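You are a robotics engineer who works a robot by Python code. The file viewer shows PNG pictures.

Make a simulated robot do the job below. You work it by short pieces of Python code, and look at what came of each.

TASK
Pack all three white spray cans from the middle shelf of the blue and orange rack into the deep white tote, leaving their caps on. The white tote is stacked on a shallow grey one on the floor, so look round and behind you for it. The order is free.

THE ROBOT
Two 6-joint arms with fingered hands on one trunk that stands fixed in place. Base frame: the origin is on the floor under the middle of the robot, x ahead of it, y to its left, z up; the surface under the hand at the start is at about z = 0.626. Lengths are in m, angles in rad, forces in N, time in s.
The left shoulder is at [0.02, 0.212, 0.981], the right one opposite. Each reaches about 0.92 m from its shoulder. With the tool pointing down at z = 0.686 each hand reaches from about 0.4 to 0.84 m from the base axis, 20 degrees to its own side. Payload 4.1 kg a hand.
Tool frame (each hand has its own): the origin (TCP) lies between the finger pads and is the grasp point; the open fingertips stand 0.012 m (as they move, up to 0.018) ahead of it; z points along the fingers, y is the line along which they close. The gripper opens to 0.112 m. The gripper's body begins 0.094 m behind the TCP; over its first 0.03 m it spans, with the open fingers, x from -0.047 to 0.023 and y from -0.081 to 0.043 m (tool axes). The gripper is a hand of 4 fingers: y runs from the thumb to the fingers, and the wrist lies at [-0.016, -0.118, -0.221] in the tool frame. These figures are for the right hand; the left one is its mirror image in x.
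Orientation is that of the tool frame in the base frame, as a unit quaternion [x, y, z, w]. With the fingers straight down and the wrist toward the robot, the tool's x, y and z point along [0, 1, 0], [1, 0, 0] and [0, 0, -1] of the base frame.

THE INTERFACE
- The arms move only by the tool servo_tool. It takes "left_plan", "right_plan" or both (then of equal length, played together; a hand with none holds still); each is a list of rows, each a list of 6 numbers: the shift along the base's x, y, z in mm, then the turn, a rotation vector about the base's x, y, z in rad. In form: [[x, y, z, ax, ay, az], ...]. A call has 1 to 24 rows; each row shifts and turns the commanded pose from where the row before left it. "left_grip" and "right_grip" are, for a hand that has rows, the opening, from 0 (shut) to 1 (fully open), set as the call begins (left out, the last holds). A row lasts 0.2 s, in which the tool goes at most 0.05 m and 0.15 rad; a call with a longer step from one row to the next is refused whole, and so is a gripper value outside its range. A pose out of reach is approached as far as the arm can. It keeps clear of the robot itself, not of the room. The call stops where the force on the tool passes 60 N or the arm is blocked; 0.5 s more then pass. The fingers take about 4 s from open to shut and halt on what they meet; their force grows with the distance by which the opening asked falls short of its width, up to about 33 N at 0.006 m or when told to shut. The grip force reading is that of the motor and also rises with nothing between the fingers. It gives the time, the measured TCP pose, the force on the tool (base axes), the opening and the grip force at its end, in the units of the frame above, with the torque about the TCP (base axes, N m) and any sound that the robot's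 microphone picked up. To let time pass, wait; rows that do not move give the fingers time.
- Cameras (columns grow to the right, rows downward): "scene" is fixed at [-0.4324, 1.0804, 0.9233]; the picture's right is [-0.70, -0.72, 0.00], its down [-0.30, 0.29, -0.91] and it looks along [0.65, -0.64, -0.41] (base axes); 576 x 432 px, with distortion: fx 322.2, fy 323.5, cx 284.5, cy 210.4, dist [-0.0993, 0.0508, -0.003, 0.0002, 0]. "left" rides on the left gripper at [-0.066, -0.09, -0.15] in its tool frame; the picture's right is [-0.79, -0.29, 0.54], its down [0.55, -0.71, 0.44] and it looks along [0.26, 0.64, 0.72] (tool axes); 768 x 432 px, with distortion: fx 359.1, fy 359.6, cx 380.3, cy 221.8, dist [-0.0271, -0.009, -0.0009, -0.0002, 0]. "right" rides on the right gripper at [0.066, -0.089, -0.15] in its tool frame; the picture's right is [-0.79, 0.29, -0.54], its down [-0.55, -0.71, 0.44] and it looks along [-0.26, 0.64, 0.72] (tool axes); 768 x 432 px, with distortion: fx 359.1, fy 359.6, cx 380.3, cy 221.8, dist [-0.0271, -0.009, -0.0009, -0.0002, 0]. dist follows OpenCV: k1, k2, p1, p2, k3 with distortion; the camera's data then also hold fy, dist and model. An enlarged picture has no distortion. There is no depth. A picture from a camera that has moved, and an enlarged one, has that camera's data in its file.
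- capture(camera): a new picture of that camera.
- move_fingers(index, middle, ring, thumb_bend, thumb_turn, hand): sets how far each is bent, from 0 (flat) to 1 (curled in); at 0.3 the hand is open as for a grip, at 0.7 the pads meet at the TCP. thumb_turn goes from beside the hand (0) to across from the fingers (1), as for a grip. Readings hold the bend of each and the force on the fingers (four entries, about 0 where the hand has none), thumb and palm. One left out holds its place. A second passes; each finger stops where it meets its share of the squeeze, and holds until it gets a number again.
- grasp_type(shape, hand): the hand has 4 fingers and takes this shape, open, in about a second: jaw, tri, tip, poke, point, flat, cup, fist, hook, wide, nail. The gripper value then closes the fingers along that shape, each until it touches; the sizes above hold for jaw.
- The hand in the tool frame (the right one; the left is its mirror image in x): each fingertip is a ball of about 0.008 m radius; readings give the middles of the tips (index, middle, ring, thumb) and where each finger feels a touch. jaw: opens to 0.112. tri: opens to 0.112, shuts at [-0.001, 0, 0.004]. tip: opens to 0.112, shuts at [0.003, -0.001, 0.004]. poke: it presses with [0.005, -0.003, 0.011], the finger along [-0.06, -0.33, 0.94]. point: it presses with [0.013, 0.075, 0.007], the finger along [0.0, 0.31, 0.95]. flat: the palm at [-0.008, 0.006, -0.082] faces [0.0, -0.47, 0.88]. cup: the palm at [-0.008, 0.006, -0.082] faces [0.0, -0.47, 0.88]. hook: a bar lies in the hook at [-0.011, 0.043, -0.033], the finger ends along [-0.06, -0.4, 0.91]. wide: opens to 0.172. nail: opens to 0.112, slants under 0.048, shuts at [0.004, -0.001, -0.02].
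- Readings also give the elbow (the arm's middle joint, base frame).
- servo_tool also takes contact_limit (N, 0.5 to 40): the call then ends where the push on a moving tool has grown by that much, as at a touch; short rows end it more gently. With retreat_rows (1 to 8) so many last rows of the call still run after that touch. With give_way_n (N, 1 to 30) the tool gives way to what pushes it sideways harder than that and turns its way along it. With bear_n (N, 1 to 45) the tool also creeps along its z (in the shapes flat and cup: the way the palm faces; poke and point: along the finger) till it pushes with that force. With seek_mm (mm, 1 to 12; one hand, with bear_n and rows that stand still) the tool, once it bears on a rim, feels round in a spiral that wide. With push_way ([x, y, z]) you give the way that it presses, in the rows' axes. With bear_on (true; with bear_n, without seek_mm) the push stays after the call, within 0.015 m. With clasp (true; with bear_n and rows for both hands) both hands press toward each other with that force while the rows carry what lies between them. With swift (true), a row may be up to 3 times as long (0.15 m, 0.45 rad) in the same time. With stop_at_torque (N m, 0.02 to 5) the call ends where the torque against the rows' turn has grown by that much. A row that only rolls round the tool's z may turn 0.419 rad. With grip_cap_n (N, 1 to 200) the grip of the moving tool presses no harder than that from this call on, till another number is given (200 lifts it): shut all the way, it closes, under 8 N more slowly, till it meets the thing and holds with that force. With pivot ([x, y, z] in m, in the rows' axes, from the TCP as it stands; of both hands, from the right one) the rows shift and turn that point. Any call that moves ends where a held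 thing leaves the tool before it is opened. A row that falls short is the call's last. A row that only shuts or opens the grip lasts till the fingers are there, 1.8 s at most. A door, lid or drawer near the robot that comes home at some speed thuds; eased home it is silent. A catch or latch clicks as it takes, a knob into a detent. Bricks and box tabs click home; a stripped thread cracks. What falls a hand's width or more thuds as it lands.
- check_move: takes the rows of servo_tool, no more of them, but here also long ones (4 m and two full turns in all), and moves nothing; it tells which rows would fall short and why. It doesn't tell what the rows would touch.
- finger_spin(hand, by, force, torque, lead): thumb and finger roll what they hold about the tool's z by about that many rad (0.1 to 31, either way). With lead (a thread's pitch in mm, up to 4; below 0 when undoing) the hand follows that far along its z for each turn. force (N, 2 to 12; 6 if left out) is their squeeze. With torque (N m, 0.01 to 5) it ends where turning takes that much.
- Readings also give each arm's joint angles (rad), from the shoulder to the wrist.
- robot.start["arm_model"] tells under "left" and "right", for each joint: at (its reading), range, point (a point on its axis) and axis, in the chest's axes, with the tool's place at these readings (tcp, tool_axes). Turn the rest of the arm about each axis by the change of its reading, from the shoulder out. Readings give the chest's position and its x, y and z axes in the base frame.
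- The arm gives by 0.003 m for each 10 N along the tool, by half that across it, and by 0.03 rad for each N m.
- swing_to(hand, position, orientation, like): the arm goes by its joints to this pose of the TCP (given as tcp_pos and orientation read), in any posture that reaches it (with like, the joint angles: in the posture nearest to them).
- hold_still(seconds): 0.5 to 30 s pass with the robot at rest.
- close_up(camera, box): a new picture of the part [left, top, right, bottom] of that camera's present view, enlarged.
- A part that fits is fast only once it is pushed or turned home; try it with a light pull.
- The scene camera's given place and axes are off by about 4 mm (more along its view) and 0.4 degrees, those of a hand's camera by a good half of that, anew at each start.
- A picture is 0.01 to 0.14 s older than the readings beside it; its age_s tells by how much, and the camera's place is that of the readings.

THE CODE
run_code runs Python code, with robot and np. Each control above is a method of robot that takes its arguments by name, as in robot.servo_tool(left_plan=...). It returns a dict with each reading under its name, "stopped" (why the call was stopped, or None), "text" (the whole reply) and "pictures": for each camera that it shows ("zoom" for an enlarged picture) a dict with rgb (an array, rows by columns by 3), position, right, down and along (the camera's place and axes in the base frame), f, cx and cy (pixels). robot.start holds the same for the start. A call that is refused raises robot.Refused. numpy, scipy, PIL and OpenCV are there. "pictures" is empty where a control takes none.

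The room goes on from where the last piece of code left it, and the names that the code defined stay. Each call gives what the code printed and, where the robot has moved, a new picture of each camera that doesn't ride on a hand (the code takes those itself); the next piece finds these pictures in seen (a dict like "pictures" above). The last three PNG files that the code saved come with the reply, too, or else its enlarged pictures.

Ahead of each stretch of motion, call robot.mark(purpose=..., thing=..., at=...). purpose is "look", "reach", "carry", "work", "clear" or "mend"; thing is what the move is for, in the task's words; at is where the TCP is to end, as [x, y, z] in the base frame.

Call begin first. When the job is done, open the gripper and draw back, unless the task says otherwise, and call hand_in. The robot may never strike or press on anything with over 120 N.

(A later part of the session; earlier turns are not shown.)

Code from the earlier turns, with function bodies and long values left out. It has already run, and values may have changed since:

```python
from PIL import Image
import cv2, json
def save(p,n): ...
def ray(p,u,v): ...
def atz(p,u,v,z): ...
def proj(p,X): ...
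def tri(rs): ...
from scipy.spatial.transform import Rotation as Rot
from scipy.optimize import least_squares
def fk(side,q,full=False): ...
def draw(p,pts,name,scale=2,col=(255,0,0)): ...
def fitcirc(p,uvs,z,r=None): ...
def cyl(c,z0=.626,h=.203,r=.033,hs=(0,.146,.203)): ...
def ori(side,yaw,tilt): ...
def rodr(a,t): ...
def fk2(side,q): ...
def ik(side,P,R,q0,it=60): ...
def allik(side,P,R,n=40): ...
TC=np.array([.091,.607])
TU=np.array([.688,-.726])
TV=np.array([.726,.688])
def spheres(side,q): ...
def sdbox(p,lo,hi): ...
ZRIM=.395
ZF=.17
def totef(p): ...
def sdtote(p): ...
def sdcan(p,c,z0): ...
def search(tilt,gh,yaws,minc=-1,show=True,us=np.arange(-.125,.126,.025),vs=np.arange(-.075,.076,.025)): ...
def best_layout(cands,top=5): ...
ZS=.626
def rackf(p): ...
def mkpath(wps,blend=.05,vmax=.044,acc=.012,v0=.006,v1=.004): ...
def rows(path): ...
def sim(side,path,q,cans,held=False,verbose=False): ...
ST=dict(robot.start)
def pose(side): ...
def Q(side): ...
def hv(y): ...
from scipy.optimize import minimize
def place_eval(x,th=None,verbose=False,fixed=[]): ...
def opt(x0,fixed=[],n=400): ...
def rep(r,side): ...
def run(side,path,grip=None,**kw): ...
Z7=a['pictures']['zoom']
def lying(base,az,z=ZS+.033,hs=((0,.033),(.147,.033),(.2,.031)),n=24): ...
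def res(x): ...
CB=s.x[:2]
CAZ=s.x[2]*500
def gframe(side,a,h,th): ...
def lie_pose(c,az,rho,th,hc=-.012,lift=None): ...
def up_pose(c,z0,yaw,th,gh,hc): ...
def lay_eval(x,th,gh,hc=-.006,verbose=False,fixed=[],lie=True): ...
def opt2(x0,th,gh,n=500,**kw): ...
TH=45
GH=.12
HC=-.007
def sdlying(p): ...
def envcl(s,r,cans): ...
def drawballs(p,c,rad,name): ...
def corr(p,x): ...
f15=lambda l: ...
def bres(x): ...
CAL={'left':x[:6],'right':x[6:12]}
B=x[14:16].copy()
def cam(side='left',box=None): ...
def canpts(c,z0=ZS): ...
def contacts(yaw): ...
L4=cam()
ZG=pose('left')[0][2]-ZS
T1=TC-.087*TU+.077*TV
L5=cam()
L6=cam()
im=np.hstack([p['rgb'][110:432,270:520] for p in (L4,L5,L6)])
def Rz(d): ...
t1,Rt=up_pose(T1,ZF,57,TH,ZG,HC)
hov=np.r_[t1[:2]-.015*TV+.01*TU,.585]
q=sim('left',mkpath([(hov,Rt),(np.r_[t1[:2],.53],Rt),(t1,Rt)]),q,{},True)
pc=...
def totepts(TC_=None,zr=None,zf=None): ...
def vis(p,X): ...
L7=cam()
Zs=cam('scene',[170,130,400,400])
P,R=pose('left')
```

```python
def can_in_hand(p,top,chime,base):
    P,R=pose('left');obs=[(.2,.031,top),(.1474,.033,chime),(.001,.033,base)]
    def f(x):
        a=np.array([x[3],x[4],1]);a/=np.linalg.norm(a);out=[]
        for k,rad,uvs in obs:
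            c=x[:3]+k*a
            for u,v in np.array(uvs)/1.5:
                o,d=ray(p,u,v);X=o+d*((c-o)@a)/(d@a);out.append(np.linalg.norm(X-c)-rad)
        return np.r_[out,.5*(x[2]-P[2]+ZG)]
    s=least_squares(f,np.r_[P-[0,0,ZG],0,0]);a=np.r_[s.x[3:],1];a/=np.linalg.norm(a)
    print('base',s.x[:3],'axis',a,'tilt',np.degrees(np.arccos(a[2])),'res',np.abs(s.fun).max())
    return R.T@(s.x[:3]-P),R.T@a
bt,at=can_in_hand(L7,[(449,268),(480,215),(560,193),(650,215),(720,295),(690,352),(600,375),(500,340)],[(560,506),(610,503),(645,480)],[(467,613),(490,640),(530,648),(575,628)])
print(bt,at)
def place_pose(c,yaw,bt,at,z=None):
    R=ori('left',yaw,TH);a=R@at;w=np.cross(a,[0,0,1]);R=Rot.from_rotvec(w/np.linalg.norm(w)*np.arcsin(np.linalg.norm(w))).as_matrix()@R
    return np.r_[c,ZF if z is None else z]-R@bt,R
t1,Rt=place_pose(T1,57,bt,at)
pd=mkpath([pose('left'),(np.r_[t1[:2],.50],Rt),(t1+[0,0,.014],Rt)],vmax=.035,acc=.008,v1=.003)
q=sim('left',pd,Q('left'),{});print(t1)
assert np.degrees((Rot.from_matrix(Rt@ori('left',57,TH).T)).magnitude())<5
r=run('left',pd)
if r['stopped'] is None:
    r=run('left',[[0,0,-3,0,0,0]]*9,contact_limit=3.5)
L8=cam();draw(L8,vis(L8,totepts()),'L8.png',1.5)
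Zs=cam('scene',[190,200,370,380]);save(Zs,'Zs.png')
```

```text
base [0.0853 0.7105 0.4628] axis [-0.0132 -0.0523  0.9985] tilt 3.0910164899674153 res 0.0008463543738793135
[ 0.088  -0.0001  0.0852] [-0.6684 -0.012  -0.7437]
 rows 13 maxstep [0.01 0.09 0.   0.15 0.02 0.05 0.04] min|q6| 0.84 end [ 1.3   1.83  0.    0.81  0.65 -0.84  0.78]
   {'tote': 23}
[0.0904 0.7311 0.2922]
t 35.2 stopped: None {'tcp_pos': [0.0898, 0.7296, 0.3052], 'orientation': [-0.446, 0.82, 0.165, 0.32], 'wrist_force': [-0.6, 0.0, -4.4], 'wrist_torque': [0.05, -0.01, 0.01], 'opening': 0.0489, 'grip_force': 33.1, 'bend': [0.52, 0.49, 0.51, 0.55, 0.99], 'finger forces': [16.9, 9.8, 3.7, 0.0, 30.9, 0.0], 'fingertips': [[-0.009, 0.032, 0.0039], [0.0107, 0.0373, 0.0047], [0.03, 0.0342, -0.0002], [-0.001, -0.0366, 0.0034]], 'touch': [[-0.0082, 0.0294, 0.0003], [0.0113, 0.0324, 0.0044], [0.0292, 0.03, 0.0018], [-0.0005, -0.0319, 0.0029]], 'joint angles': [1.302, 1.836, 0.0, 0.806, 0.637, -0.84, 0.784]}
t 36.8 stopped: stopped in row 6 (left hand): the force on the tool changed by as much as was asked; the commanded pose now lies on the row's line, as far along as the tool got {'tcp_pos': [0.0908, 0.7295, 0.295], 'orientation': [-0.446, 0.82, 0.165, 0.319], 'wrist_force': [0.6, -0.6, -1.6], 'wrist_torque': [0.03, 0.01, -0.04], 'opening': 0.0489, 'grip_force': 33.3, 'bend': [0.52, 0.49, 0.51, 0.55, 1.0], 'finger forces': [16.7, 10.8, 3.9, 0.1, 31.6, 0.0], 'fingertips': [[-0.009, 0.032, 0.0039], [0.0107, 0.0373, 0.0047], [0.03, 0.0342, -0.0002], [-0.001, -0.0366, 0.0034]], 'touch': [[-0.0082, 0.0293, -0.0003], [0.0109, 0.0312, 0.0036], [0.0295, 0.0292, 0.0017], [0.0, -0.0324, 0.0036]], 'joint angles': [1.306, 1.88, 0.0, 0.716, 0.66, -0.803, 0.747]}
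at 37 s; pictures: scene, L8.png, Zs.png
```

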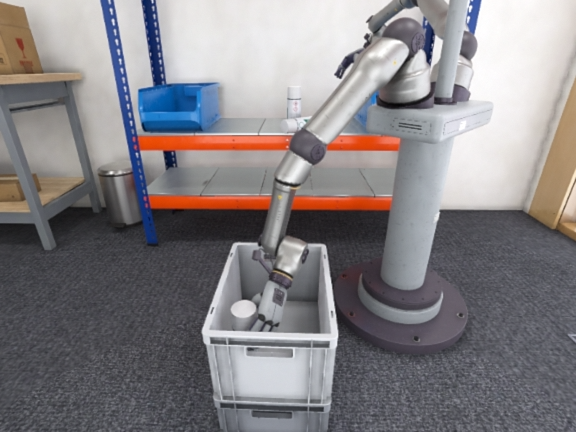

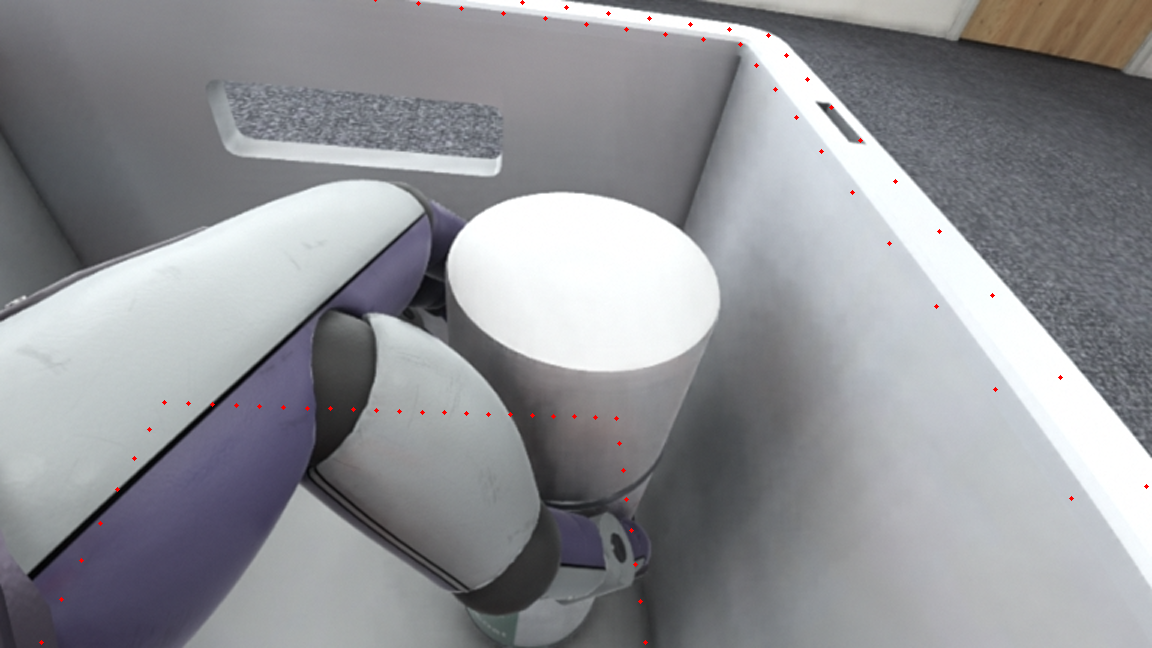

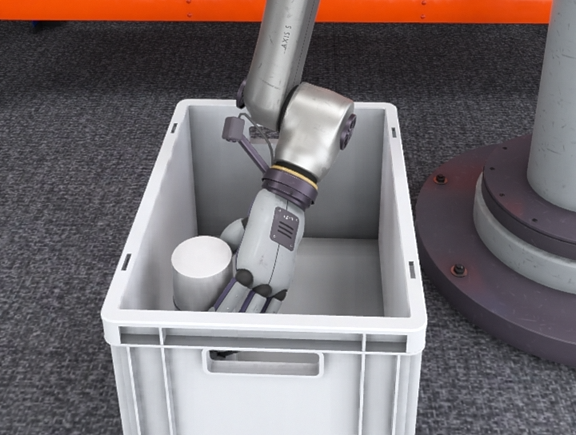

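```python
ZF=.173;TC=TC+.003*TV
P,R=pose('left');T1=(P+R@bt)[:2]
up=P-hv(57)*.035+[0,0,.20]
robot.mark(purpose='clear',thing='the left white spray can',at=up.tolist())
r=run('left',[[0]*6],grip=.86)
assert max(r['left_finger forces'])<.6 and r['left_opening']>.085
pu=mkpath([pose('left'),(P-hv(57)*.025+[0,0,.09],R),(up,R)],acc=.009,v1=.012)
sim('left',pu,Q('left'),{'T1':(T1,ZF)})
r=run('left',pu)
L9=cam();draw(L9,np.vstack([canpts(T1,ZF),vis(L9,totepts())]),'L9.png',1.5)
yB=-42
gB,RB=up_pose(B,ZS,yB,TH,GH,HC);preB=gB-hv(yB)*.085+[0,0,.04]
pb=mkpath([pose('left'),(np.array([.22,.62,.60]),ori('left',40,TH)),(np.array([.52,.36,.76]),ori('left',-5,TH)),(preB,RB)],blend=[.1,.2],vmax=.049,acc=.016,v0=.014,v1=.006)
q=sim('left',pb,Q('left'),{'T1':(T1,ZF),'B':(B,ZS),'lying':None})
q=sim('left',mkpath([(preB,RB),(gB,RB)]),q,{'B':(B,ZS),'lying':None})
```

```text
t 38.5 stopped: None {'tcp_pos': [0.0908, 0.7295, 0.2951], 'orientation': [-0.446, 0.82, 0.165, 0.318], 'wrist_force': [0.0, 0.4, 0.2], 'mean force': [0.19, -0.11, -0.48], 'wrist_torque': [-0.02, 0.02, 0.02], 'opening': 0.0944, 'grip_force': 0.1, 'bend': [0.35, 0.36, 0.35, 0.37, 0.98], 'finger forces': [0.0, 0.0, 0.0, 0.1, 0.0, 0.0], 'fingertips': [[-0.0113, 0.0564, 0.0038], [0.0111, 0.0553, 0.0043], [0.0336, 0.0573, 0.0012], [0.0001, -0.0566, 0.0025]], 'joint angles': [1.306, 1.88, 0.0, 0.717, 0.66, -0.801, 0.747]}
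 rows 9 maxstep [0.01 0.11 0.   0.19 0.03 0.08 0.06] min|q6| 0.81 end [ 1.27  1.29  0.    1.8   0.52 -1.22  1.06]
   {'tote': 25, 'T1': 6}
t 40.7 stopped: None {'tcp_pos': [0.0721, 0.701, 0.4945], 'orientation': [-0.446, 0.82, 0.164, 0.319], 'wrist_force': [-0.5, -0.2, 0.3], 'wrist_torque': [-0.05, 0.0, 0.01], 'opening': 0.0949, 'grip_force': 0.1, 'bend': [0.35, 0.35, 0.35, 0.37, 0.98], 'finger forces': [0.1, 0.0, 0.1, 0.0, 0.0, 0.1], 'fingertips': [[-0.0113, 0.0564, 0.0038], [0.0111, 0.0553, 0.0043], [0.0336, 0.0573, 0.0012], [0.0001, -0.0566, 0.0025]], 'joint angles': [1.276, 1.288, 0.0, 1.799, 0.52, -1.218, 1.058]}
 rows 24 maxstep [0.11 0.04 0.   0.1  0.03 0.06 0.08] min|q6| 0.77 end [-0.48  1.09  0.    1.61  1.08 -0.77  0.16]
   {'B': 41, 'lying': 55}
 rows 6 maxstep [0.   0.07 0.   0.13 0.07 0.03 0.09] min|q6| 0.67 end [-0.47  1.32  0.    1.15  1.3  -0.67 -0.15]
   {'B': 9, 'lying': 53}
at 41 s; pictures: scene, L9.png
```

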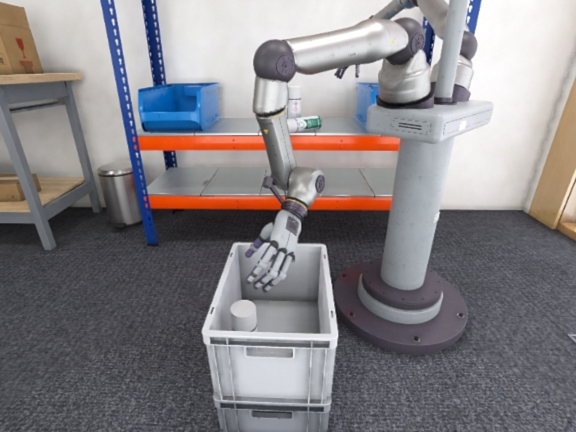

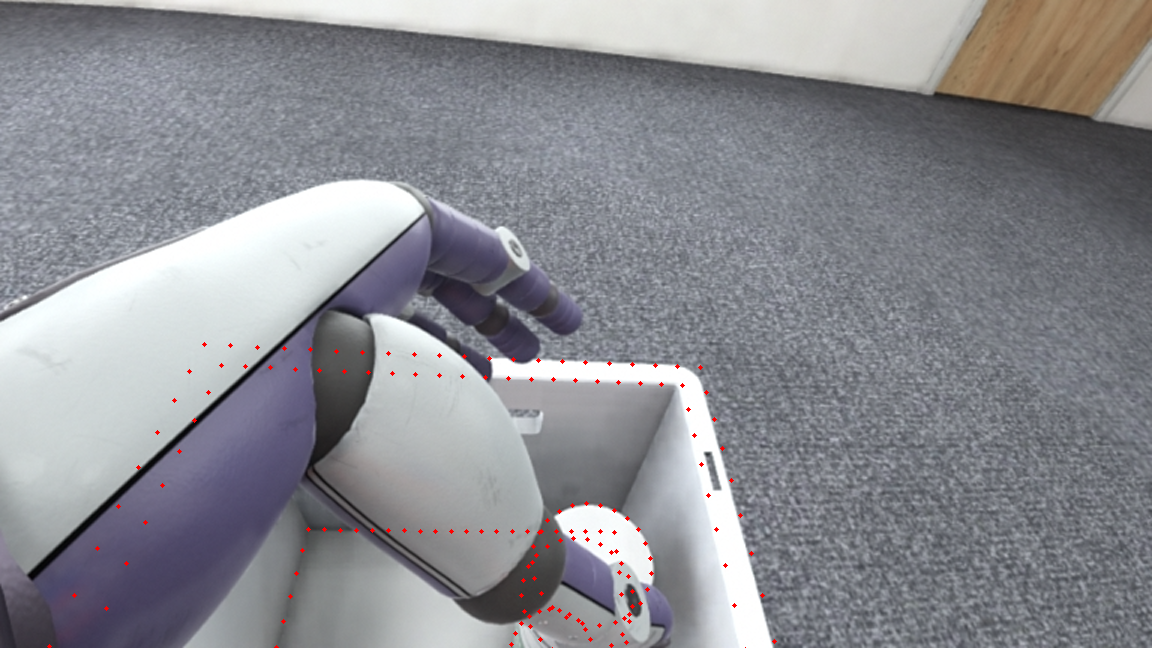

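```python
robot.mark(purpose='reach',thing='the middle white spray can',at=gB.tolist())
r=run('left',pb)
L10=cam();draw(L10,vis(L10,np.vstack([canpts(B),lying(CB,CAZ)])),'L10.png',1.5)
```

```text
t 45.8 stopped: None {'tcp_pos': [0.6382, -0.0251, 0.7865], 'orientation': [0.331, 0.863, -0.135, 0.357], 'wrist_force': [0.7, -0.2, -1.1], 'wrist_torque': [-0.02, -0.02, -0.01], 'opening': 0.0949, 'grip_force': 0.2, 'bend': [0.35, 0.35, 0.35, 0.37, 0.98], 'finger forces': [0.1, 0.0, 0.0, 0.0, 0.0, 0.0], 'fingertips': [[-0.0113, 0.0564, 0.0038], [0.0111, 0.0553, 0.0043], [0.0336, 0.0573, 0.0012], [0.0001, -0.0566, 0.0025]], 'joint angles': [-0.483, 1.084, 0.0, 1.613, 1.077, -0.771, 0.164]}
at 46 s; pictures: scene, L10.png
```

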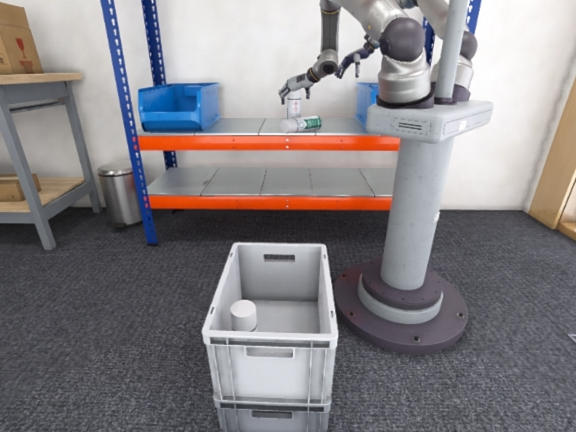

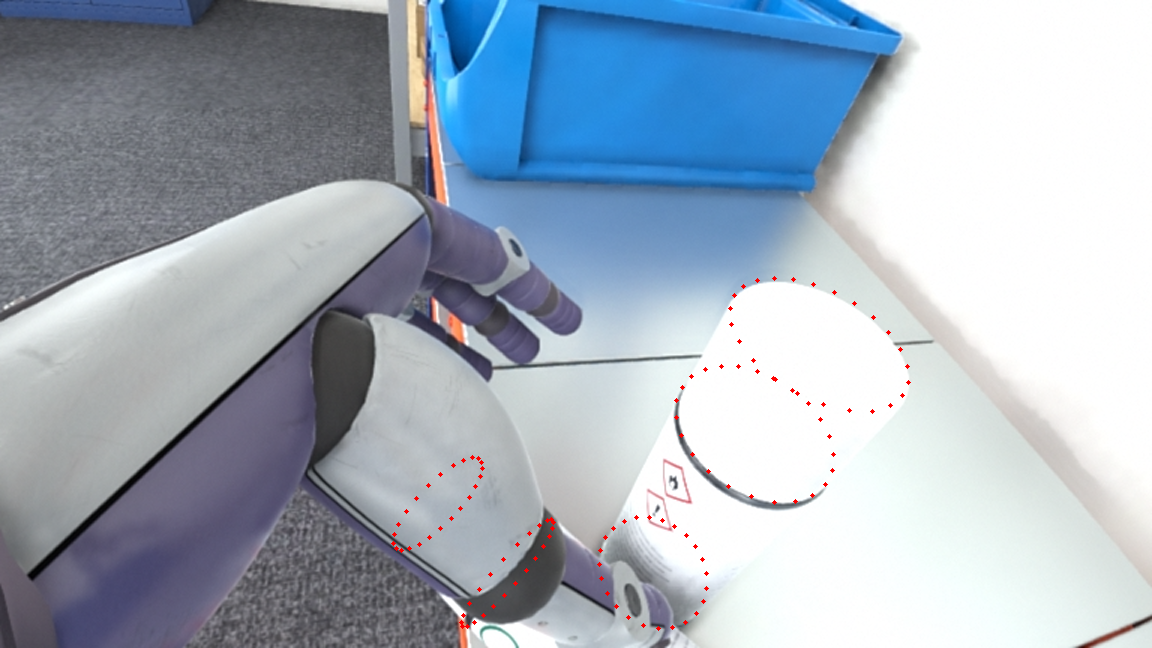

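```python
gB,RB=up_pose(B-.001*RB[:2,1],ZS,yB,TH,GH-.001,-.0095)
r=run('left',mkpath([pose('left'),(gB,RB)],acc=.007,v1=.002))
P,R=pose('left');d=np.r_[B,P[2]]-P;print('can h',d@hv(yB),'y',d@R[:,1])
assert r['stopped'] is None and max(r['left_finger forces'])<.6 and -.012<d@hv(yB)<-.005
r=run('left',[[0]*6]*10,grip=0)
contacts(yB)
L11=cam();draw(L11,canpts(B),'L11.png',1.5)
Zs=cam('scene',[255,70,345,140]);save(Zs,'Zs.png')
xx=opt2([-.079,-.011,80,.076,0.006,41,18],48,.122,n=400,fixed=[T1])
```

```text
t 47.7 stopped: None {'tcp_pos': [0.7018, -0.0853, 0.7441], 'orientation': [0.328, 0.863, -0.14, 0.358], 'wrist_force': [-0.8, 0.9, 0.9], 'wrist_torque': [0.01, 0.02, -0.01], 'opening': 0.0949, 'grip_force': 0.0, 'bend': [0.35, 0.35, 0.35, 0.37, 0.98], 'finger forces': [0.0, 0.0, 0.0, 0.0, 0.1, 0.1], 'fingertips': [[-0.0113, 0.0564, 0.0038], [0.0111, 0.0553, 0.0043], [0.0336, 0.0573, 0.0012], [0.0001, -0.0566, 0.0025]], 'joint angles': [-0.469, 1.326, 0.0, 1.141, 1.304, -0.672, -0.145]}
can h -0.009575883080025598 y 0.0015692271799064108
t 51.3 stopped: None {'tcp_pos': [0.7002, -0.0851, 0.7451], 'orientation': [0.33, 0.862, -0.14, 0.358], 'wrist_force': [0.8, 0.2, -0.1], 'mean force': [0.64, 0.63, 0.16], 'wrist_torque': [0.06, 0.02, -0.02], 'opening': 0.0501, 'grip_force': 33.0, 'bend': [0.51, 0.48, 0.5, 0.55, 1.0], 'finger forces': [17.9, 10.3, 5.2, 0.0, 32.3, 0.1], 'fingertips': [[-0.0091, 0.0337, 0.0038], [0.0112, 0.0383, 0.0045], [0.0323, 0.0359, -0.0001], [-0.0009, -0.036, 0.0031]], 'touch': [[-0.0075, 0.0317, -0.002], [0.0114, 0.0344, 0.0043], [0.031, 0.0309, 0.0023], [0.0, -0.0305, 0.0011]], 'joint angles': [-0.469, 1.325, 0.0, 1.143, 1.302, -0.674, -0.143]}
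index tip h 0.0091 y 0.0337 z 0.0036 | touch h 0.0039 y 0.0317 z 0.0066
middle tip h -0.0047 y 0.0383 z -0.0113 | touch h -0.0050 y 0.0344 z -0.0113
ring tip h -0.0228 y 0.0359 z -0.0230 | touch h -0.0202 y 0.0309 z -0.0238
thumb tip h 0.0028 y -0.0360 z -0.0014 | touch h 0.0008 y -0.0305 z -0.0006
48 0.122 0.04411495187119831
   [-0.067 -0.01 ] 84 [0.0402 0.6511] tote 0.029 (sph 14) hand-can 0.024 gap 0.019 [ 1.25  1.88  0.    0.78  1.16 -0.97  0.76] True
  lying [0.088 0.002] 48 22 [0.1554 0.5464] tote 0.030 hand-can 0.041 gap 0.091 drop 0.011 [ 1.31  1.88  0.    0.66  1.95 -0.35 -0.91] True
at 51 s; pictures: scene, L11.png, Zs.png
```

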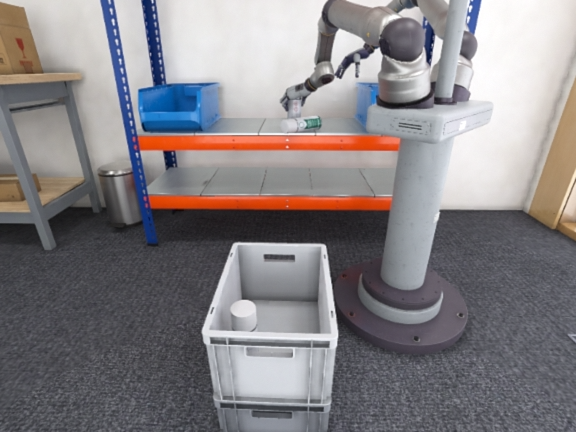

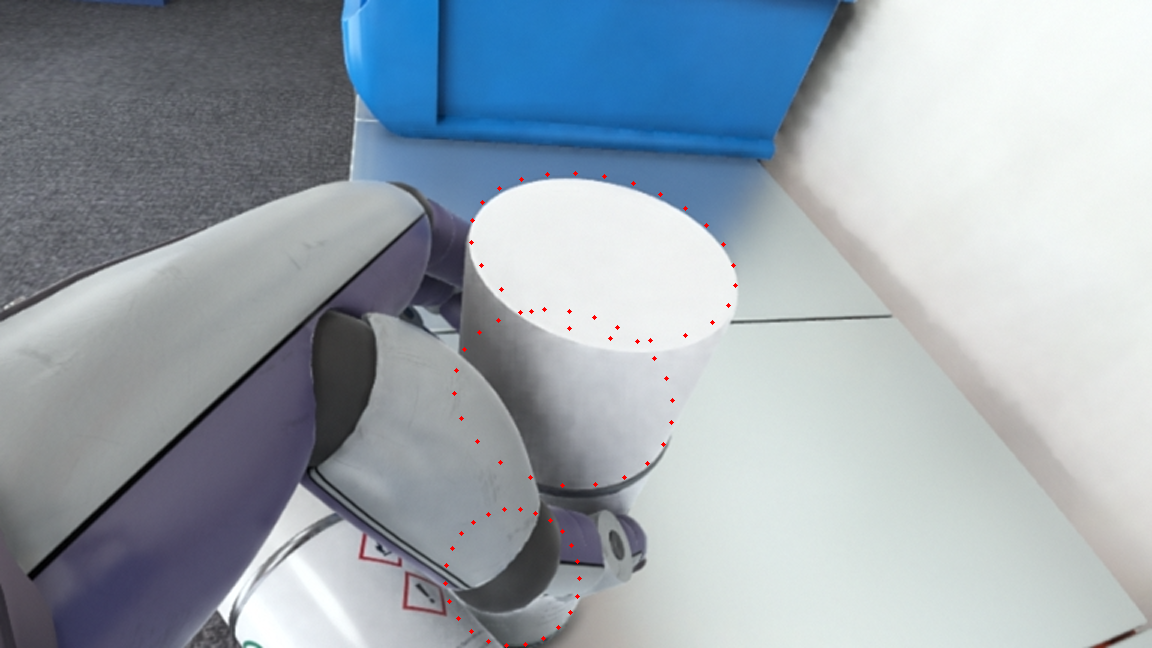

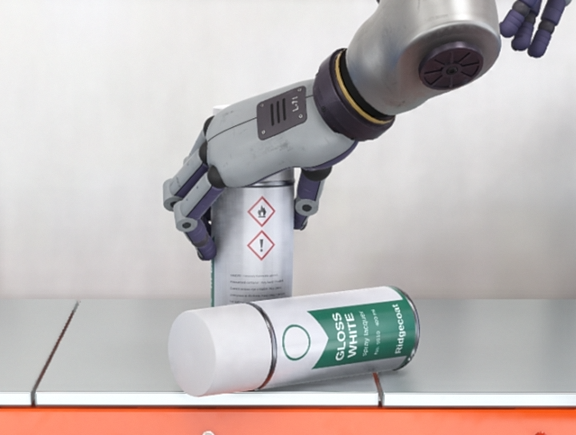

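```python
P,R=pose('left');ZG=P[2]-ZS
T2=TC-.07*TU-.011*TV;y2=84
t2,Rt=up_pose(T2,ZF,y2,47.5,ZG,HC);hov=np.r_[t2[:2],.575]
robot.mark(purpose='carry',thing='the middle white spray can',at=t2.tolist())
pc=mkpath([(P,R),(P+[.016,.006,.04],R),(P+[.012,.05,.105],R),(np.array([.52,.42,.76]),ori('left',15,46)),(hov,Rt)],blend=[.02,.04,.22],vmax=.047,acc=.009,v0=.005,v1=.005)
q=sim('left',pc,Q('left'),{'T1':(T1,ZF),'lying':None},True)
rw=rows(pc);k=max(6,len(rw)-24)
r=run('left',rw[:k])
assert r['stopped'] is None and min(r['left_finger forces'][:3])>2.5 and abs(r['left_opening']-.05)<.003
r=run('left',rw[k:])
L12=cam();draw(L12,vis(L12,np.vstack([totepts(),canpts(T1,ZF)])),'L12.png',1.5)
Zs=cam('scene',[170,130,400,400]);P,R=pose('left');draw(Zs,np.vstack([canpts(T1,ZF),canpts(P[:2]+HC*hv(y2)[:2],P[2]-ZG)]),'Zs.png')
```

```text
rows 30 maxstep [0.11 0.1  0.   0.13 0.06 0.08 0.14] min|q6| 0.62 end [ 1.16  1.1   0.    1.92  1.07 -1.16  1.13]
   {'lying': 53, 'held-shelf': 0, 'held-lying': 20}
t 53.0 stopped: None {'tcp_pos': [0.6929, 0.0092, 0.8393], 'orientation': [0.289, 0.877, -0.123, 0.363], 'wrist_force': [-0.7, 0.6, -5.1], 'wrist_torque': [-0.04, -0.05, 0.02], 'opening': 0.0496, 'grip_force': 32.7, 'bend': [0.52, 0.48, 0.5, 0.55, 1.0], 'finger forces': [17.1, 10.5, 5.0, 0.1, 33.1, 0.0], 'fingertips': [[-0.0091, 0.033, 0.0035], [0.0112, 0.0383, 0.0045], [0.0322, 0.0371, 0.0009], [0.0013, -0.0351, 0.0037]], 'touch': [[-0.0081, 0.0301, -0.0023], [0.0119, 0.0347, 0.0042], [0.0313, 0.0315, 0.0014], [0.0018, -0.0313, 0.0006]], 'joint angles': [-0.405, 1.021, 0.0, 1.398, 1.342, -0.693, -0.183]}
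t 58.1 stopped: None {'tcp_pos': [0.0396, 0.6586, 0.5739], 'orientation': [-0.623, 0.693, 0.244, 0.27], 'wrist_force': [-0.8, -0.3, -4.4], 'wrist_torque': [0.01, -0.01, -0.04], 'opening': 0.0494, 'grip_force': 33.5, 'bend': [0.52, 0.48, 0.5, 0.55, 1.0], 'finger forces': [16.4, 10.3, 4.9, 0.0, 32.4, 0.0], 'fingertips': [[-0.0091, 0.033, 0.0035], [0.0109, 0.0396, 0.0049], [0.0322, 0.0371, 0.0009], [-0.0005, -0.0347, 0.0033]], 'touch': [[-0.0078, 0.0297, -0.0026], [0.0119, 0.0342, 0.0042], [0.031, 0.0318, 0.0013], [0.0002, -0.0294, 0.0026]], 'joint angles': [1.154, 1.103, 0.0, 1.92, 1.075, -1.161, 1.127]}
at 58 s; pictures: scene, L12.png, Zs.png
```

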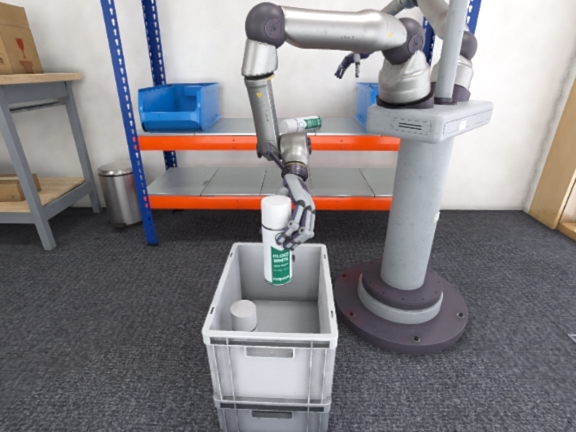

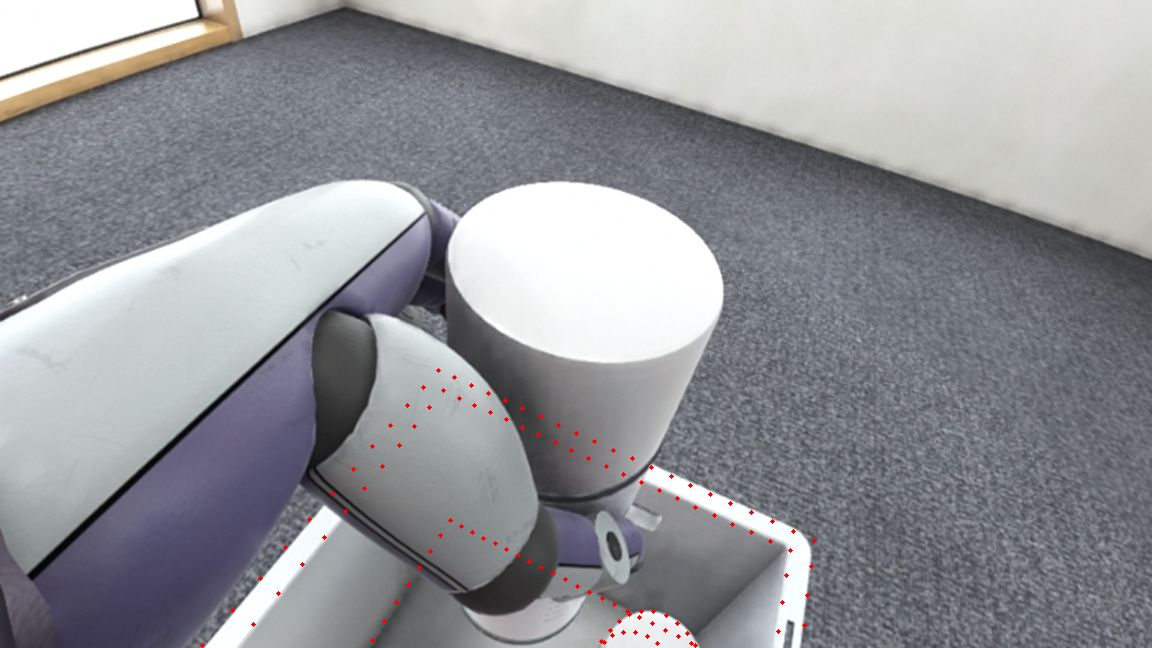

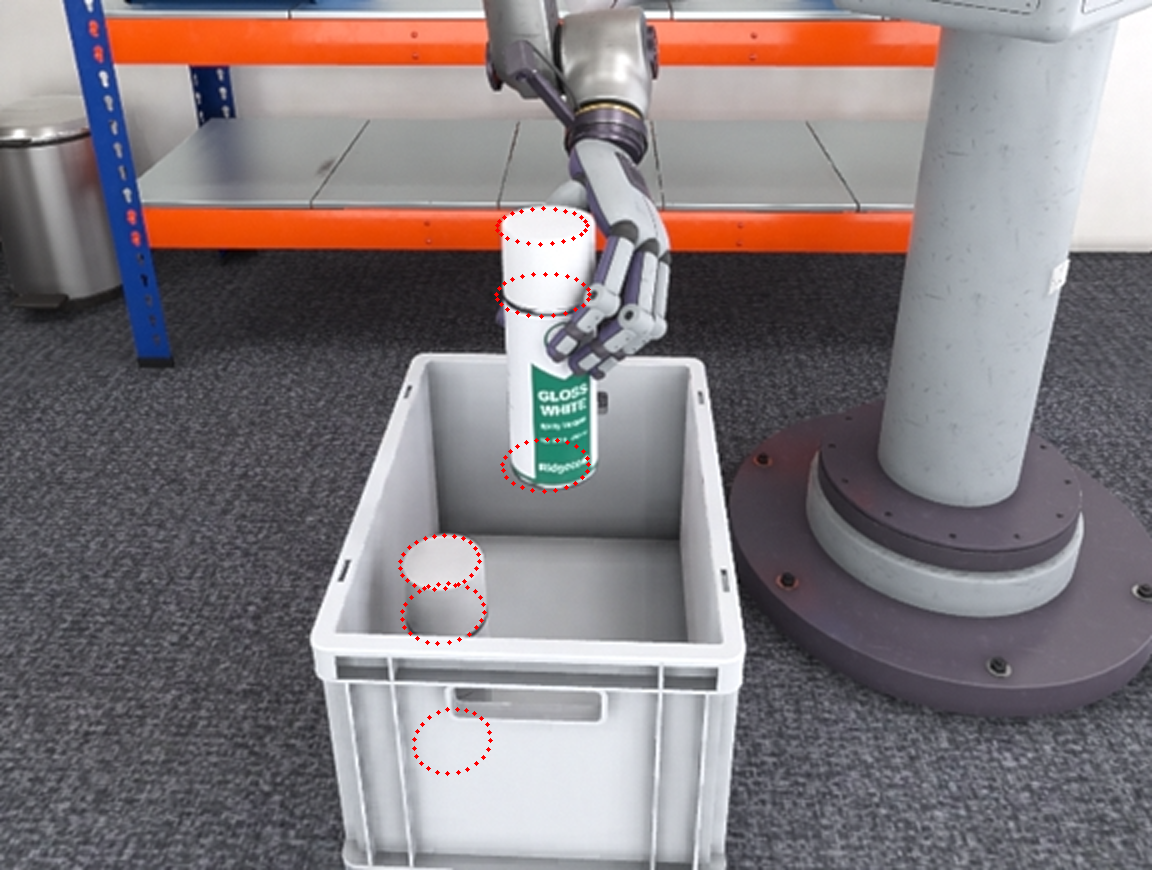

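```python
bt,at=can_in_hand(L12,[(448,256),(480,204),(562,181),(650,203),(722,285),(692,342),(602,363),(500,328)],[(560,498),(610,494),(645,472)],[(467,610),(490,634),(527,643),(570,625)])
t2,Rt=place_pose(T2,y2,bt,at);print(t2,bt,at)
pd=mkpath([pose('left'),(np.r_[t2[:2],.515],Rt),(t2+[0,0,.009],Rt)],vmax=.035,acc=.008,v1=.003)
q=sim('left',pd,Q('left'),{'T1':(T1,ZF)});print('gap',np.linalg.norm(T1-T2)-.066)
assert np.degrees((Rot.from_matrix(Rt@ori('left',y2,TH).T)).magnitude())<5.5
r=run('left',pd)
if r['stopped'] is None:
    r=run('left',[[0,0,-3,0,0,0]]*6,contact_limit=3.5)
L13=cam();draw(L13,vis(L13,np.vstack([totepts(),canpts(T1,ZF),canpts(T2,ZF)])),'L13.png',1.5)
```

```text
base [0.036  0.6532 0.4548] axis [ 0.02   -0.0128  0.9997] tilt 1.3630332750184297 res 0.0006254927141488634
[0.0382 0.6593 0.2921] [0.085  0.0028 0.0836] [-0.6697 -0.0195 -0.7424]
 rows 13 maxstep [0.01 0.09 0.   0.15 0.02 0.03 0.06] min|q6| 0.96 end [ 1.25  1.85  0.    0.84  1.14 -0.96  0.81]
   {'tote': 27, 'T1': 21}
gap 0.01996534875060925
t 61.0 stopped: None {'tcp_pos': [0.0373, 0.6593, 0.3019], 'orientation': [-0.627, 0.692, 0.233, 0.272], 'wrist_force': [-0.7, 0.5, -4.5], 'wrist_torque': [0.04, -0.01, -0.02], 'opening': 0.0492, 'grip_force': 33.0, 'bend': [0.52, 0.48, 0.5, 0.55, 1.0], 'finger forces': [16.7, 10.7, 4.4, 0.0, 32.6, 0.0], 'fingertips': [[-0.0091, 0.033, 0.0035], [0.0117, 0.0393, 0.0039], [0.0319, 0.0367, -0.0001], [-0.0005, -0.0347, 0.0033]], 'touch': [[-0.0079, 0.03, -0.0022], [0.0123, 0.0335, 0.0043], [0.0316, 0.0301, 0.0003], [0.0008, -0.0299, 0.0022]], 'joint angles': [1.255, 1.841, 0.0, 0.85, 1.138, -0.96, 0.806]}
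t 62.6 stopped: stopped in row 6 (left hand): the force on the tool changed by as much as was asked; the commanded pose now lies on the row's line, as far along as the tool got {'tcp_pos': [0.0375, 0.6608, 0.2918], 'orientation': [-0.629, 0.691, 0.233, 0.27], 'wrist_force': [0.2, 0.1, -2.4], 'wrist_torque': [0.04, 0.01, -0.01], 'opening': 0.0492, 'grip_force': 32.6, 'bend': [0.52, 0.48, 0.5, 0.55, 1.0], 'finger forces': [16.7, 10.7, 5.0, 0.1, 32.3, 0.0], 'fingertips': [[-0.0091, 0.033, 0.0035], [0.0112, 0.0384, 0.0033], [0.0319, 0.0367, -0.0001], [-0.0005, -0.0347, 0.0033]], 'touch': [[-0.0068, 0.0296, -0.0008], [0.012, 0.0328, 0.0046], [0.0299, 0.0315, 0.0018], [0.0007, -0.0298, 0.0019]], 'joint angles': [1.262, 1.88, 0.0, 0.77, 1.157, -0.941, 0.761]}
at 63 s; pictures: scene, L13.png
```

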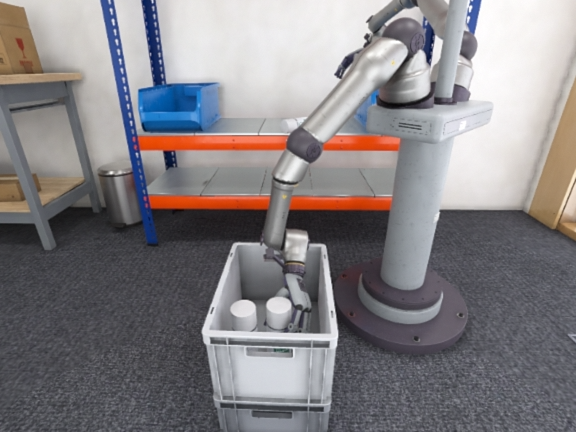

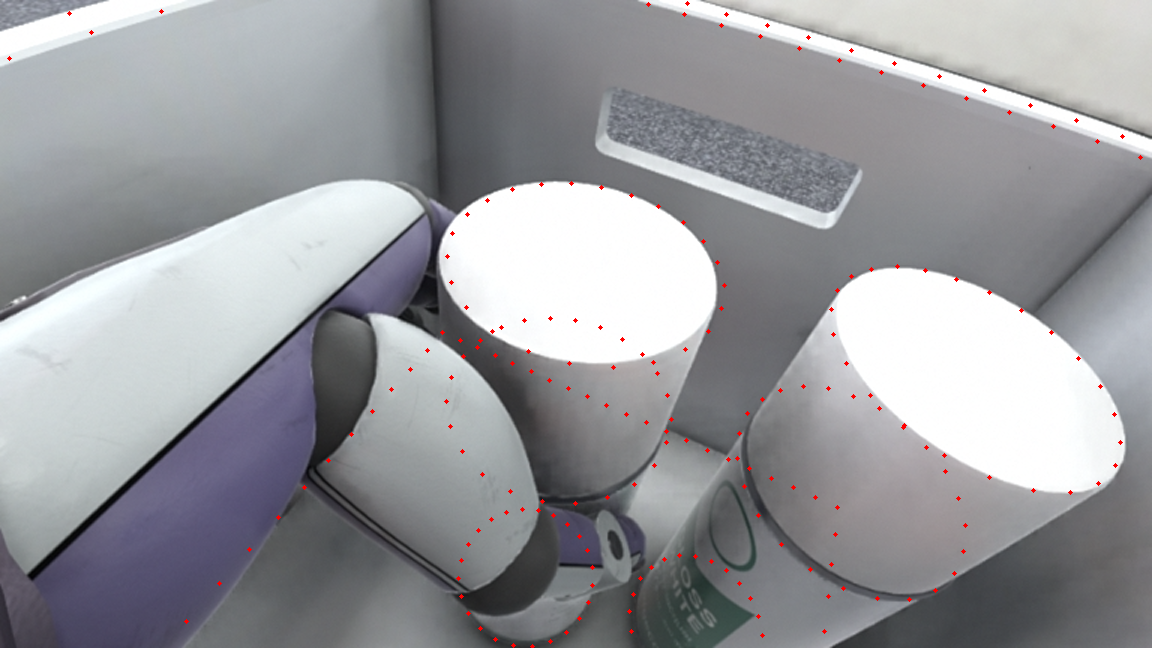

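```python
P,R=pose('left')
up=P-hv(y2)*.025+np.r_[TV*.008,.20]
robot.mark(purpose='clear',thing='the middle white spray can',at=up.tolist())
r=run('left',[[0,0,-.7,0,0,0]],grip=.86)
assert max(r['left_finger forces'])<.6 and r['left_opening']>.085
ct={'T1':(T1,ZF),'T2':(T2,ZF)}
pu=mkpath([pose('left'),(P-hv(y2)*.018+[0,0,.10],R),(up,R)],acc=.009,v1=.012)
sim('left',pu,Q('left'),ct)
r=run('left',pu)
Zs=cam('scene',[265,90,345,150]);draw(Zs,lying(CB,CAZ),'Zs.png',1.5)
R6=cam('right');draw(R6,vis(R6,lying(CB,CAZ)),'R6.png',1.5)
```

```text
t 64.3 stopped: None {'tcp_pos': [0.0369, 0.6599, 0.2899], 'orientation': [-0.628, 0.692, 0.233, 0.27], 'wrist_force': [0.3, 0.2, -0.4], 'wrist_torque': [-0.03, 0.01, -0.01], 'opening': 0.0959, 'grip_force': 0.0, 'bend': [0.36, 0.35, 0.36, 0.37, 0.98], 'finger forces': [0.0, 0.0, 0.1, 0.1, 0.0, 0.0], 'fingertips': [[-0.0109, 0.0549, 0.0053], [0.0105, 0.0575, 0.0057], [0.033, 0.0558, 0.0004], [-0.0006, -0.0571, 0.0028]], 'joint angles': [1.262, 1.885, 0.0, 0.763, 1.161, -0.937, 0.756]}
 rows 9 maxstep [0.02 0.1  0.   0.18 0.03 0.04 0.08] min|q6| 0.94 end [ 1.16  1.32  0.    1.74  1.05 -1.15  1.17]
   {'tote': 19, 'T1': 20, 'T2': 6}
t 66.4 stopped: None {'tcp_pos': [0.0411, 0.6417, 0.4921], 'orientation': [-0.628, 0.692, 0.233, 0.27], 'wrist_force': [0.5, 0.7, 0.1], 'wrist_torque': [0.01, 0.03, 0.01], 'opening': 0.0958, 'grip_force': 0.1, 'bend': [0.36, 0.35, 0.36, 0.37, 0.98], 'finger forces': [0.0, 0.0, 0.0, 0.1, 0.0, 0.1], 'fingertips': [[-0.0109, 0.0549, 0.0053], [0.0111, 0.056, 0.0051], [0.033, 0.0558, 0.0004], [-0.0006, -0.0571, 0.0028]], 'joint angles': [1.166, 1.314, 0.0, 1.745, 1.045, -1.152, 1.168]}
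at 66 s; pictures: scene, Zs.png, R6.png
```

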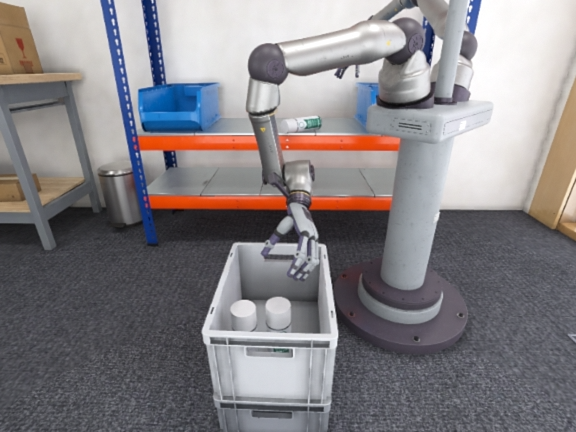

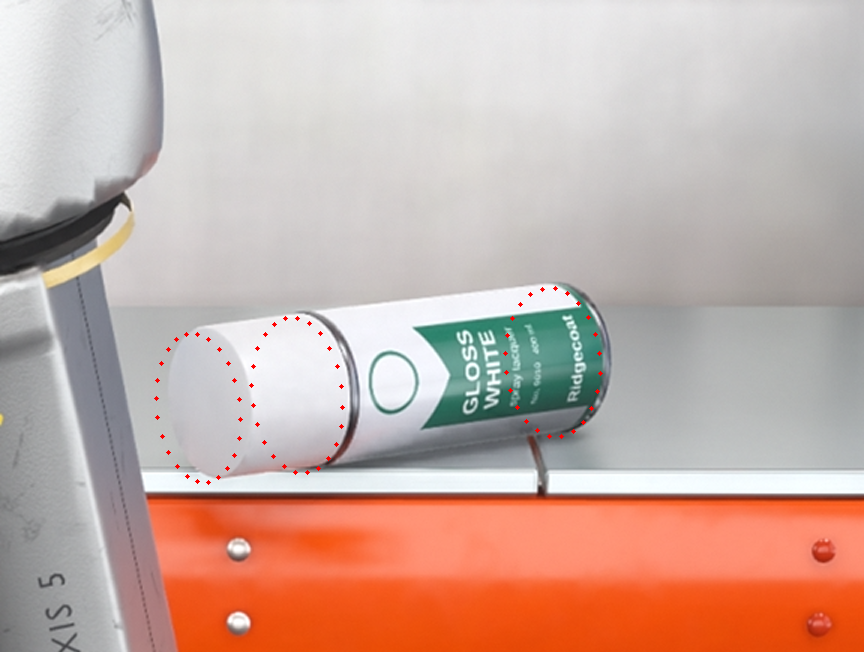

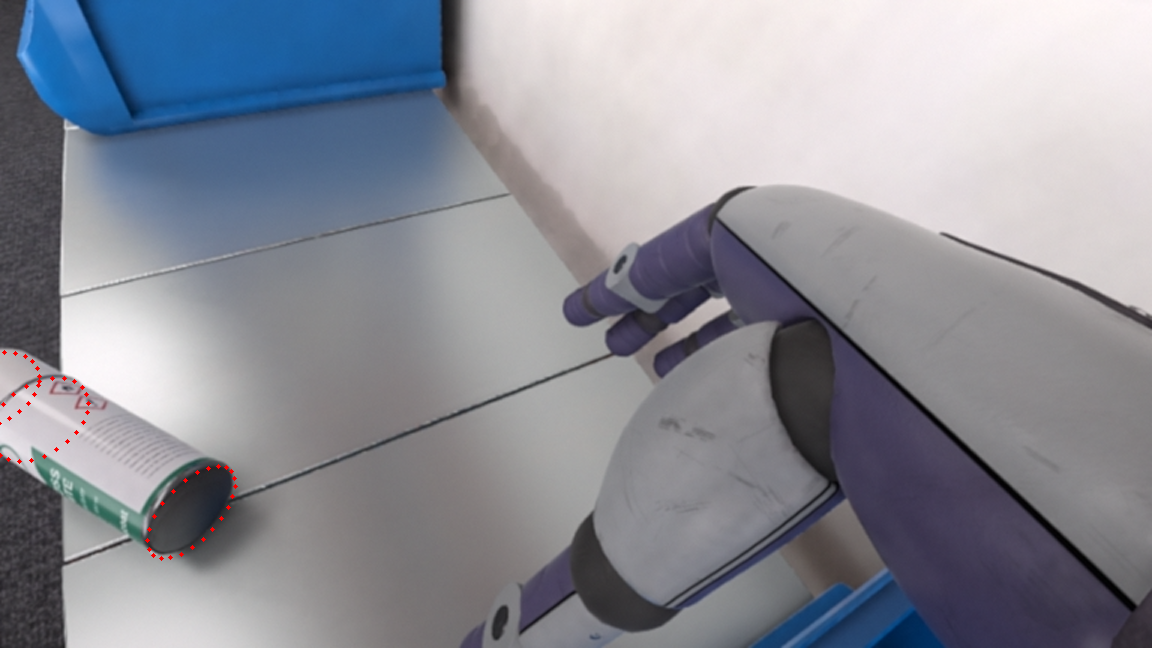

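```python
Z11=cam('right',[0,210,220,390]);Z7c=corr(Z7,CAL['right'])
def fitlying(obs,x0):
    def f(x):
        a=hv(x[2]);out=[]
        for p,k,uvs in obs:
            c=proj(p,lying(x[:2],x[2],hs=((.0015,.033),(.1474,.033),(.2,.031)),n=720)[k*720:(k+1)*720]);dist=(np.r_[x[:2],.66]-p['position'])@p['along']
            out+=[np.linalg.norm(c-uv,axis=1).min()*dist/p['f'] for uv in np.array(uvs,float)]
        return np.array(out)
    s=minimize(lambda x:(f([x[0],x[1],x[2]*500])**2).sum()*1e6,[x0[0],x0[1],x0[2]/500],method='Nelder-Mead',options=dict(initial_simplex=np.array([x0[0],x0[1],x0[2]/500])+np.vstack([np.zeros(3),np.eye(3)*.004])))
    print(s.x[:2],s.x[2]*500,f([*s.x[:2],s.x[2]*500]).max());return s.x[:2],s.x[2]*500
CB,CAZ=fitlying([(Z7c,0,[(527,392),(535,335),(560,275),(590,237)]),(Z7c,1,[(222,205),(235,155),(275,110),(315,95)]),(Z7c,2,[(128,140),(145,100),(185,64),(220,52)]),(R6,0,f15([(144,530),(165,490),(215,462),(235,485),(160,553)]))],[*CB,CAZ])
draw(Z11,lying(CB,CAZ),'Z11.png',1.5)
aC=-hv(CAZ);RC=gframe('left',aC,np.array([0,0,-1.]),0);HL=-.009
gC=np.r_[CB,ZS+.033+HL]+.087*hv(CAZ);preC=gC+[0,0,.10]-RC[:,1]*.015
pl=mkpath([pose('left'),(np.array([.20,.58,.60]),ori('left',55,55)),(np.array([.50,.30,.75]),ori('left',-30,68)),(preC,RC)],blend=[.1,.2],vmax=.049,acc=.016,v0=.014,v1=.006)
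q=sim('left',pl,Q('left'),{**ct,'lying':None},verbose=True)
qg=sim('left',mkpath([(preC,RC),(gC,RC)]),q,{'lying':None})
for rho in (10,14,18,22):
  for az in (38,43,48):
    row=[]
    for u in (.05,.065,.08,.095):
        P,R,dz=lie_pose(TC+u*TU+.008*TV,az,rho,0,hc=HL);q,ok=ik('left',P,R,[1.3,1.88,0,.66,1.9,-.35,-.9]);q2,ok2=ik('left',P-[0,0,.01],R,q);s,r_=spheres('left',q);e=envcl(s,r_,ct)
        row.append('%d/%d q4=%.2f q5=%.2f q6=%.2f %s'%(e['tote']*1000,min(e['T1'],e['T2'])*1000,q[3],q[4],q[5],'ok' if ok2 else 'tight' if ok else 'no'))
    print(rho,az,round(dz,3),' | '.join(row))
```

```text
[ 0.6139 -0.1574] 81.4561169561307 0.003268845263519247
[0.0411 0.6417 0.4921] [ 1.16  1.32  0.    1.74  1.05 -1.15  1.16]
[0.0517 0.6376 0.4993] [ 1.14  1.3   0.    1.78  1.04 -1.17  1.17]
[0.0745 0.6287 0.5148] [ 1.09  1.27  0.    1.85  1.03 -1.19  1.16]
[0.1094 0.6152 0.5385] [ 1.01  1.22  0.    1.94  1.01 -1.22  1.15]
[0.1465 0.5998 0.5633] [ 0.92  1.17  0.    2.03  1.01 -1.23  1.11]
[0.1829 0.5806 0.5864] [ 0.82  1.12  0.    2.11  1.01 -1.24  1.07]
[0.2141 0.5604 0.6049] [ 0.73  1.08  0.    2.17  1.   -1.26  1.03]
[0.2415 0.5397 0.6202] [ 0.65  1.06  0.    2.23  0.98 -1.29  1.  ]
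[0.2681 0.5164 0.6341] [ 0.57  1.04  0.    2.28  0.97 -1.3   0.95]
[0.2944 0.4919 0.6472] [ 0.48  1.03  0.    2.31  0.96 -1.31  0.9 ]
[0.3207 0.4674 0.6603] [ 0.4   1.    0.    2.34  0.96 -1.29  0.83]
[0.347  0.4428 0.6735] [ 0.32  0.96  0.    2.35  0.95 -1.27  0.74]
[0.3731 0.4182 0.6865] [ 0.25  0.92  0.    2.35  0.94 -1.22  0.64]
[0.3981 0.3926 0.6985] [ 0.18  0.88  0.    2.34  0.93 -1.16  0.53]
[0.4216 0.3659 0.7093] [ 0.13  0.84  0.    2.32  0.93 -1.1   0.42]
[0.4437 0.338  0.7188] [ 0.07  0.81  0.    2.29  0.92 -1.02  0.31]
[0.4643 0.309  0.727 ] [ 0.02  0.79  0.    2.25  0.92 -0.94  0.19]
[0.4837 0.2784 0.734 ] [-0.02  0.78  0.    2.2   0.93 -0.86  0.06]
[0.5023 0.2452 0.74  ] [-0.09  0.79  0.    2.14  0.98 -0.82 -0.08]
[0.5194 0.2107 0.7446] [-0.14  0.81  0.    2.07  1.02 -0.77 -0.23]
[0.5348 0.1748 0.7478] [-0.2   0.83  0.    1.99  1.08 -0.72 -0.39]
[0.5487 0.1377 0.7496] [-0.25  0.86  0.    1.91  1.15 -0.67 -0.57]
[0.5609 0.0993 0.75  ] [-0.29  0.9   0.    1.81  1.23 -0.61 -0.76]
[0.5726 0.0606 0.75  ] [-0.33  0.94  0.    1.7   1.35 -0.56 -0.98]
[0.5844 0.0218 0.75  ] [-0.36  0.99  0.    1.58  1.5  -0.51 -1.25]
[ 0.5962 -0.017   0.75  ] [-0.38  1.04  0.    1.45  1.69 -0.48 -1.56]
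[ 0.6053 -0.047   0.75  ] [-0.39  1.09  0.    1.34  1.87 -0.46 -1.83]
[ 0.6106 -0.0644  0.75  ] [-0.4   1.12  0.    1.28  1.97 -0.46 -1.99]
[ 0.612  -0.0692  0.75  ] [-0.4   1.13  0.    1.26  2.   -0.46 -2.03]
 rows 28 maxstep [0.1  0.06 0.   0.13 0.19 0.08 0.31] min|q6| 0.46 end [-0.4   1.13  0.    1.26  2.   -0.46 -2.03]
   {'lying': 41}
 rows 6 maxstep [0.01 0.06 0.   0.05 0.05 0.02 0.04] min|q6| 0.41 end [-0.35  1.35  0.    1.1   1.85 -0.41 -1.91]
   {'shelf': 6, 'lying': 9}
10 38 0.0 18/4 q4=0.50 q5=1.65 q6=-0.48 ok | 6/19 q4=0.53 q5=1.62 q6=-0.49 ok | -3/34 q4=0.55 q5=1.60 q6=-0.51 ok | -13/49 q4=0.57 q5=1.59 q6=-0.53 ok
10 43 0.0 16/7 q4=0.46 q5=1.76 q6=-0.51 ok | 5/22 q4=0.49 q5=1.73 q6=-0.52 ok | -4/36 q4=0.51 q5=1.70 q6=-0.54 ok | -12/51 q4=0.53 q5=1.69 q6=-0.55 ok
10 48 0.0 15/7 q4=0.42 q5=1.86 q6=-0.54 tight | 4/22 q4=0.45 q5=1.83 q6=-0.55 ok | -4/37 q4=0.48 q5=1.80 q6=-0.57 ok | -14/52 q4=0.50 q5=1.79 q6=-0.58 ok
14 38 0.003 33/3 q4=0.54 q5=1.74 q6=-0.41 ok | 23/18 q4=0.57 q5=1.70 q6=-0.42 ok | 13/32 q4=0.59 q5=1.66 q6=-0.44 ok | -1/47 q4=0.61 q5=1.64 q6=-0.45 ok
14 43 0.003 28/6 q4=0.51 q5=1.83 q6=-0.44 ok | 22/20 q4=0.54 q5=1.79 q6=-0.45 ok | 11/35 q4=0.57 q5=1.75 q6=-0.46 ok | 0/50 q4=0.59 q5=1.73 q6=-0.48 ok
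14 48 0.003 23/6 q4=0.49 q5=1.91 q6=-0.47 ok | 21/21 q4=0.52 q5=1.87 q6=-0.48 ok | 11/36 q4=0.54 q5=1.84 q6=-0.49 ok | 0/51 q4=0.57 q5=1.82 q6=-0.50 ok
18 38 0.006 32/2 q4=0.56 q5=1.89 q6=-0.34 ok | 32/17 q4=0.59 q5=1.83 q6=-0.36 ok | 25/32 q4=0.62 q5=1.78 q6=-0.37 ok | 10/46 q4=0.64 q5=1.73 q6=-0.38 ok
18 43 0.006 28/5 q4=0.55 q5=1.95 q6=-0.37 ok | 28/20 q4=0.58 q5=1.90 q6=-0.38 ok | 28/34 q4=0.61 q5=1.85 q6=-0.39 ok | 15/49 q4=0.63 q5=1.81 q6=-0.40 ok
18 48 0.006 24/5 q4=0.53 q5=2.01 q6=-0.40 ok | 24/20 q4=0.56 q5=1.96 q6=-0.41 ok | 24/35 q4=0.59 q5=1.92 q6=-0.42 ok | 13/50 q4=0.61 q5=1.88 q6=-0.43 ok
22 38 0.008 31/1 q4=0.58 q5=2.10 q6=-0.29 ok | 31/16 q4=0.61 q5=2.02 q6=-0.30 ok | 31/31 q4=0.64 q5=1.95 q6=-0.31 ok | 22/46 q4=0.66 q5=1.89 q6=-0.32 ok
22 43 0.008 28/4 q4=0.57 q5=2.13 q6=-0.32 ok | 28/19 q4=0.60 q5=2.06 q6=-0.32 ok | 28/34 q4=0.63 q5=1.99 q6=-0.33 ok | 24/49 q4=0.66 q5=1.94 q6=-0.34 ok
22 48 0.008 25/5 q4=0.56 q5=2.17 q6=-0.34 ok | 25/20 q4=0.60 q5=2.10 q6=-0.34 ok | 25/35 q4=0.62 q5=2.04 q6=-0.35 ok | 24/50 q4=0.65 q5=1.99 q6=-0.36 ok
at 66 s; pictures: Z11.png
```

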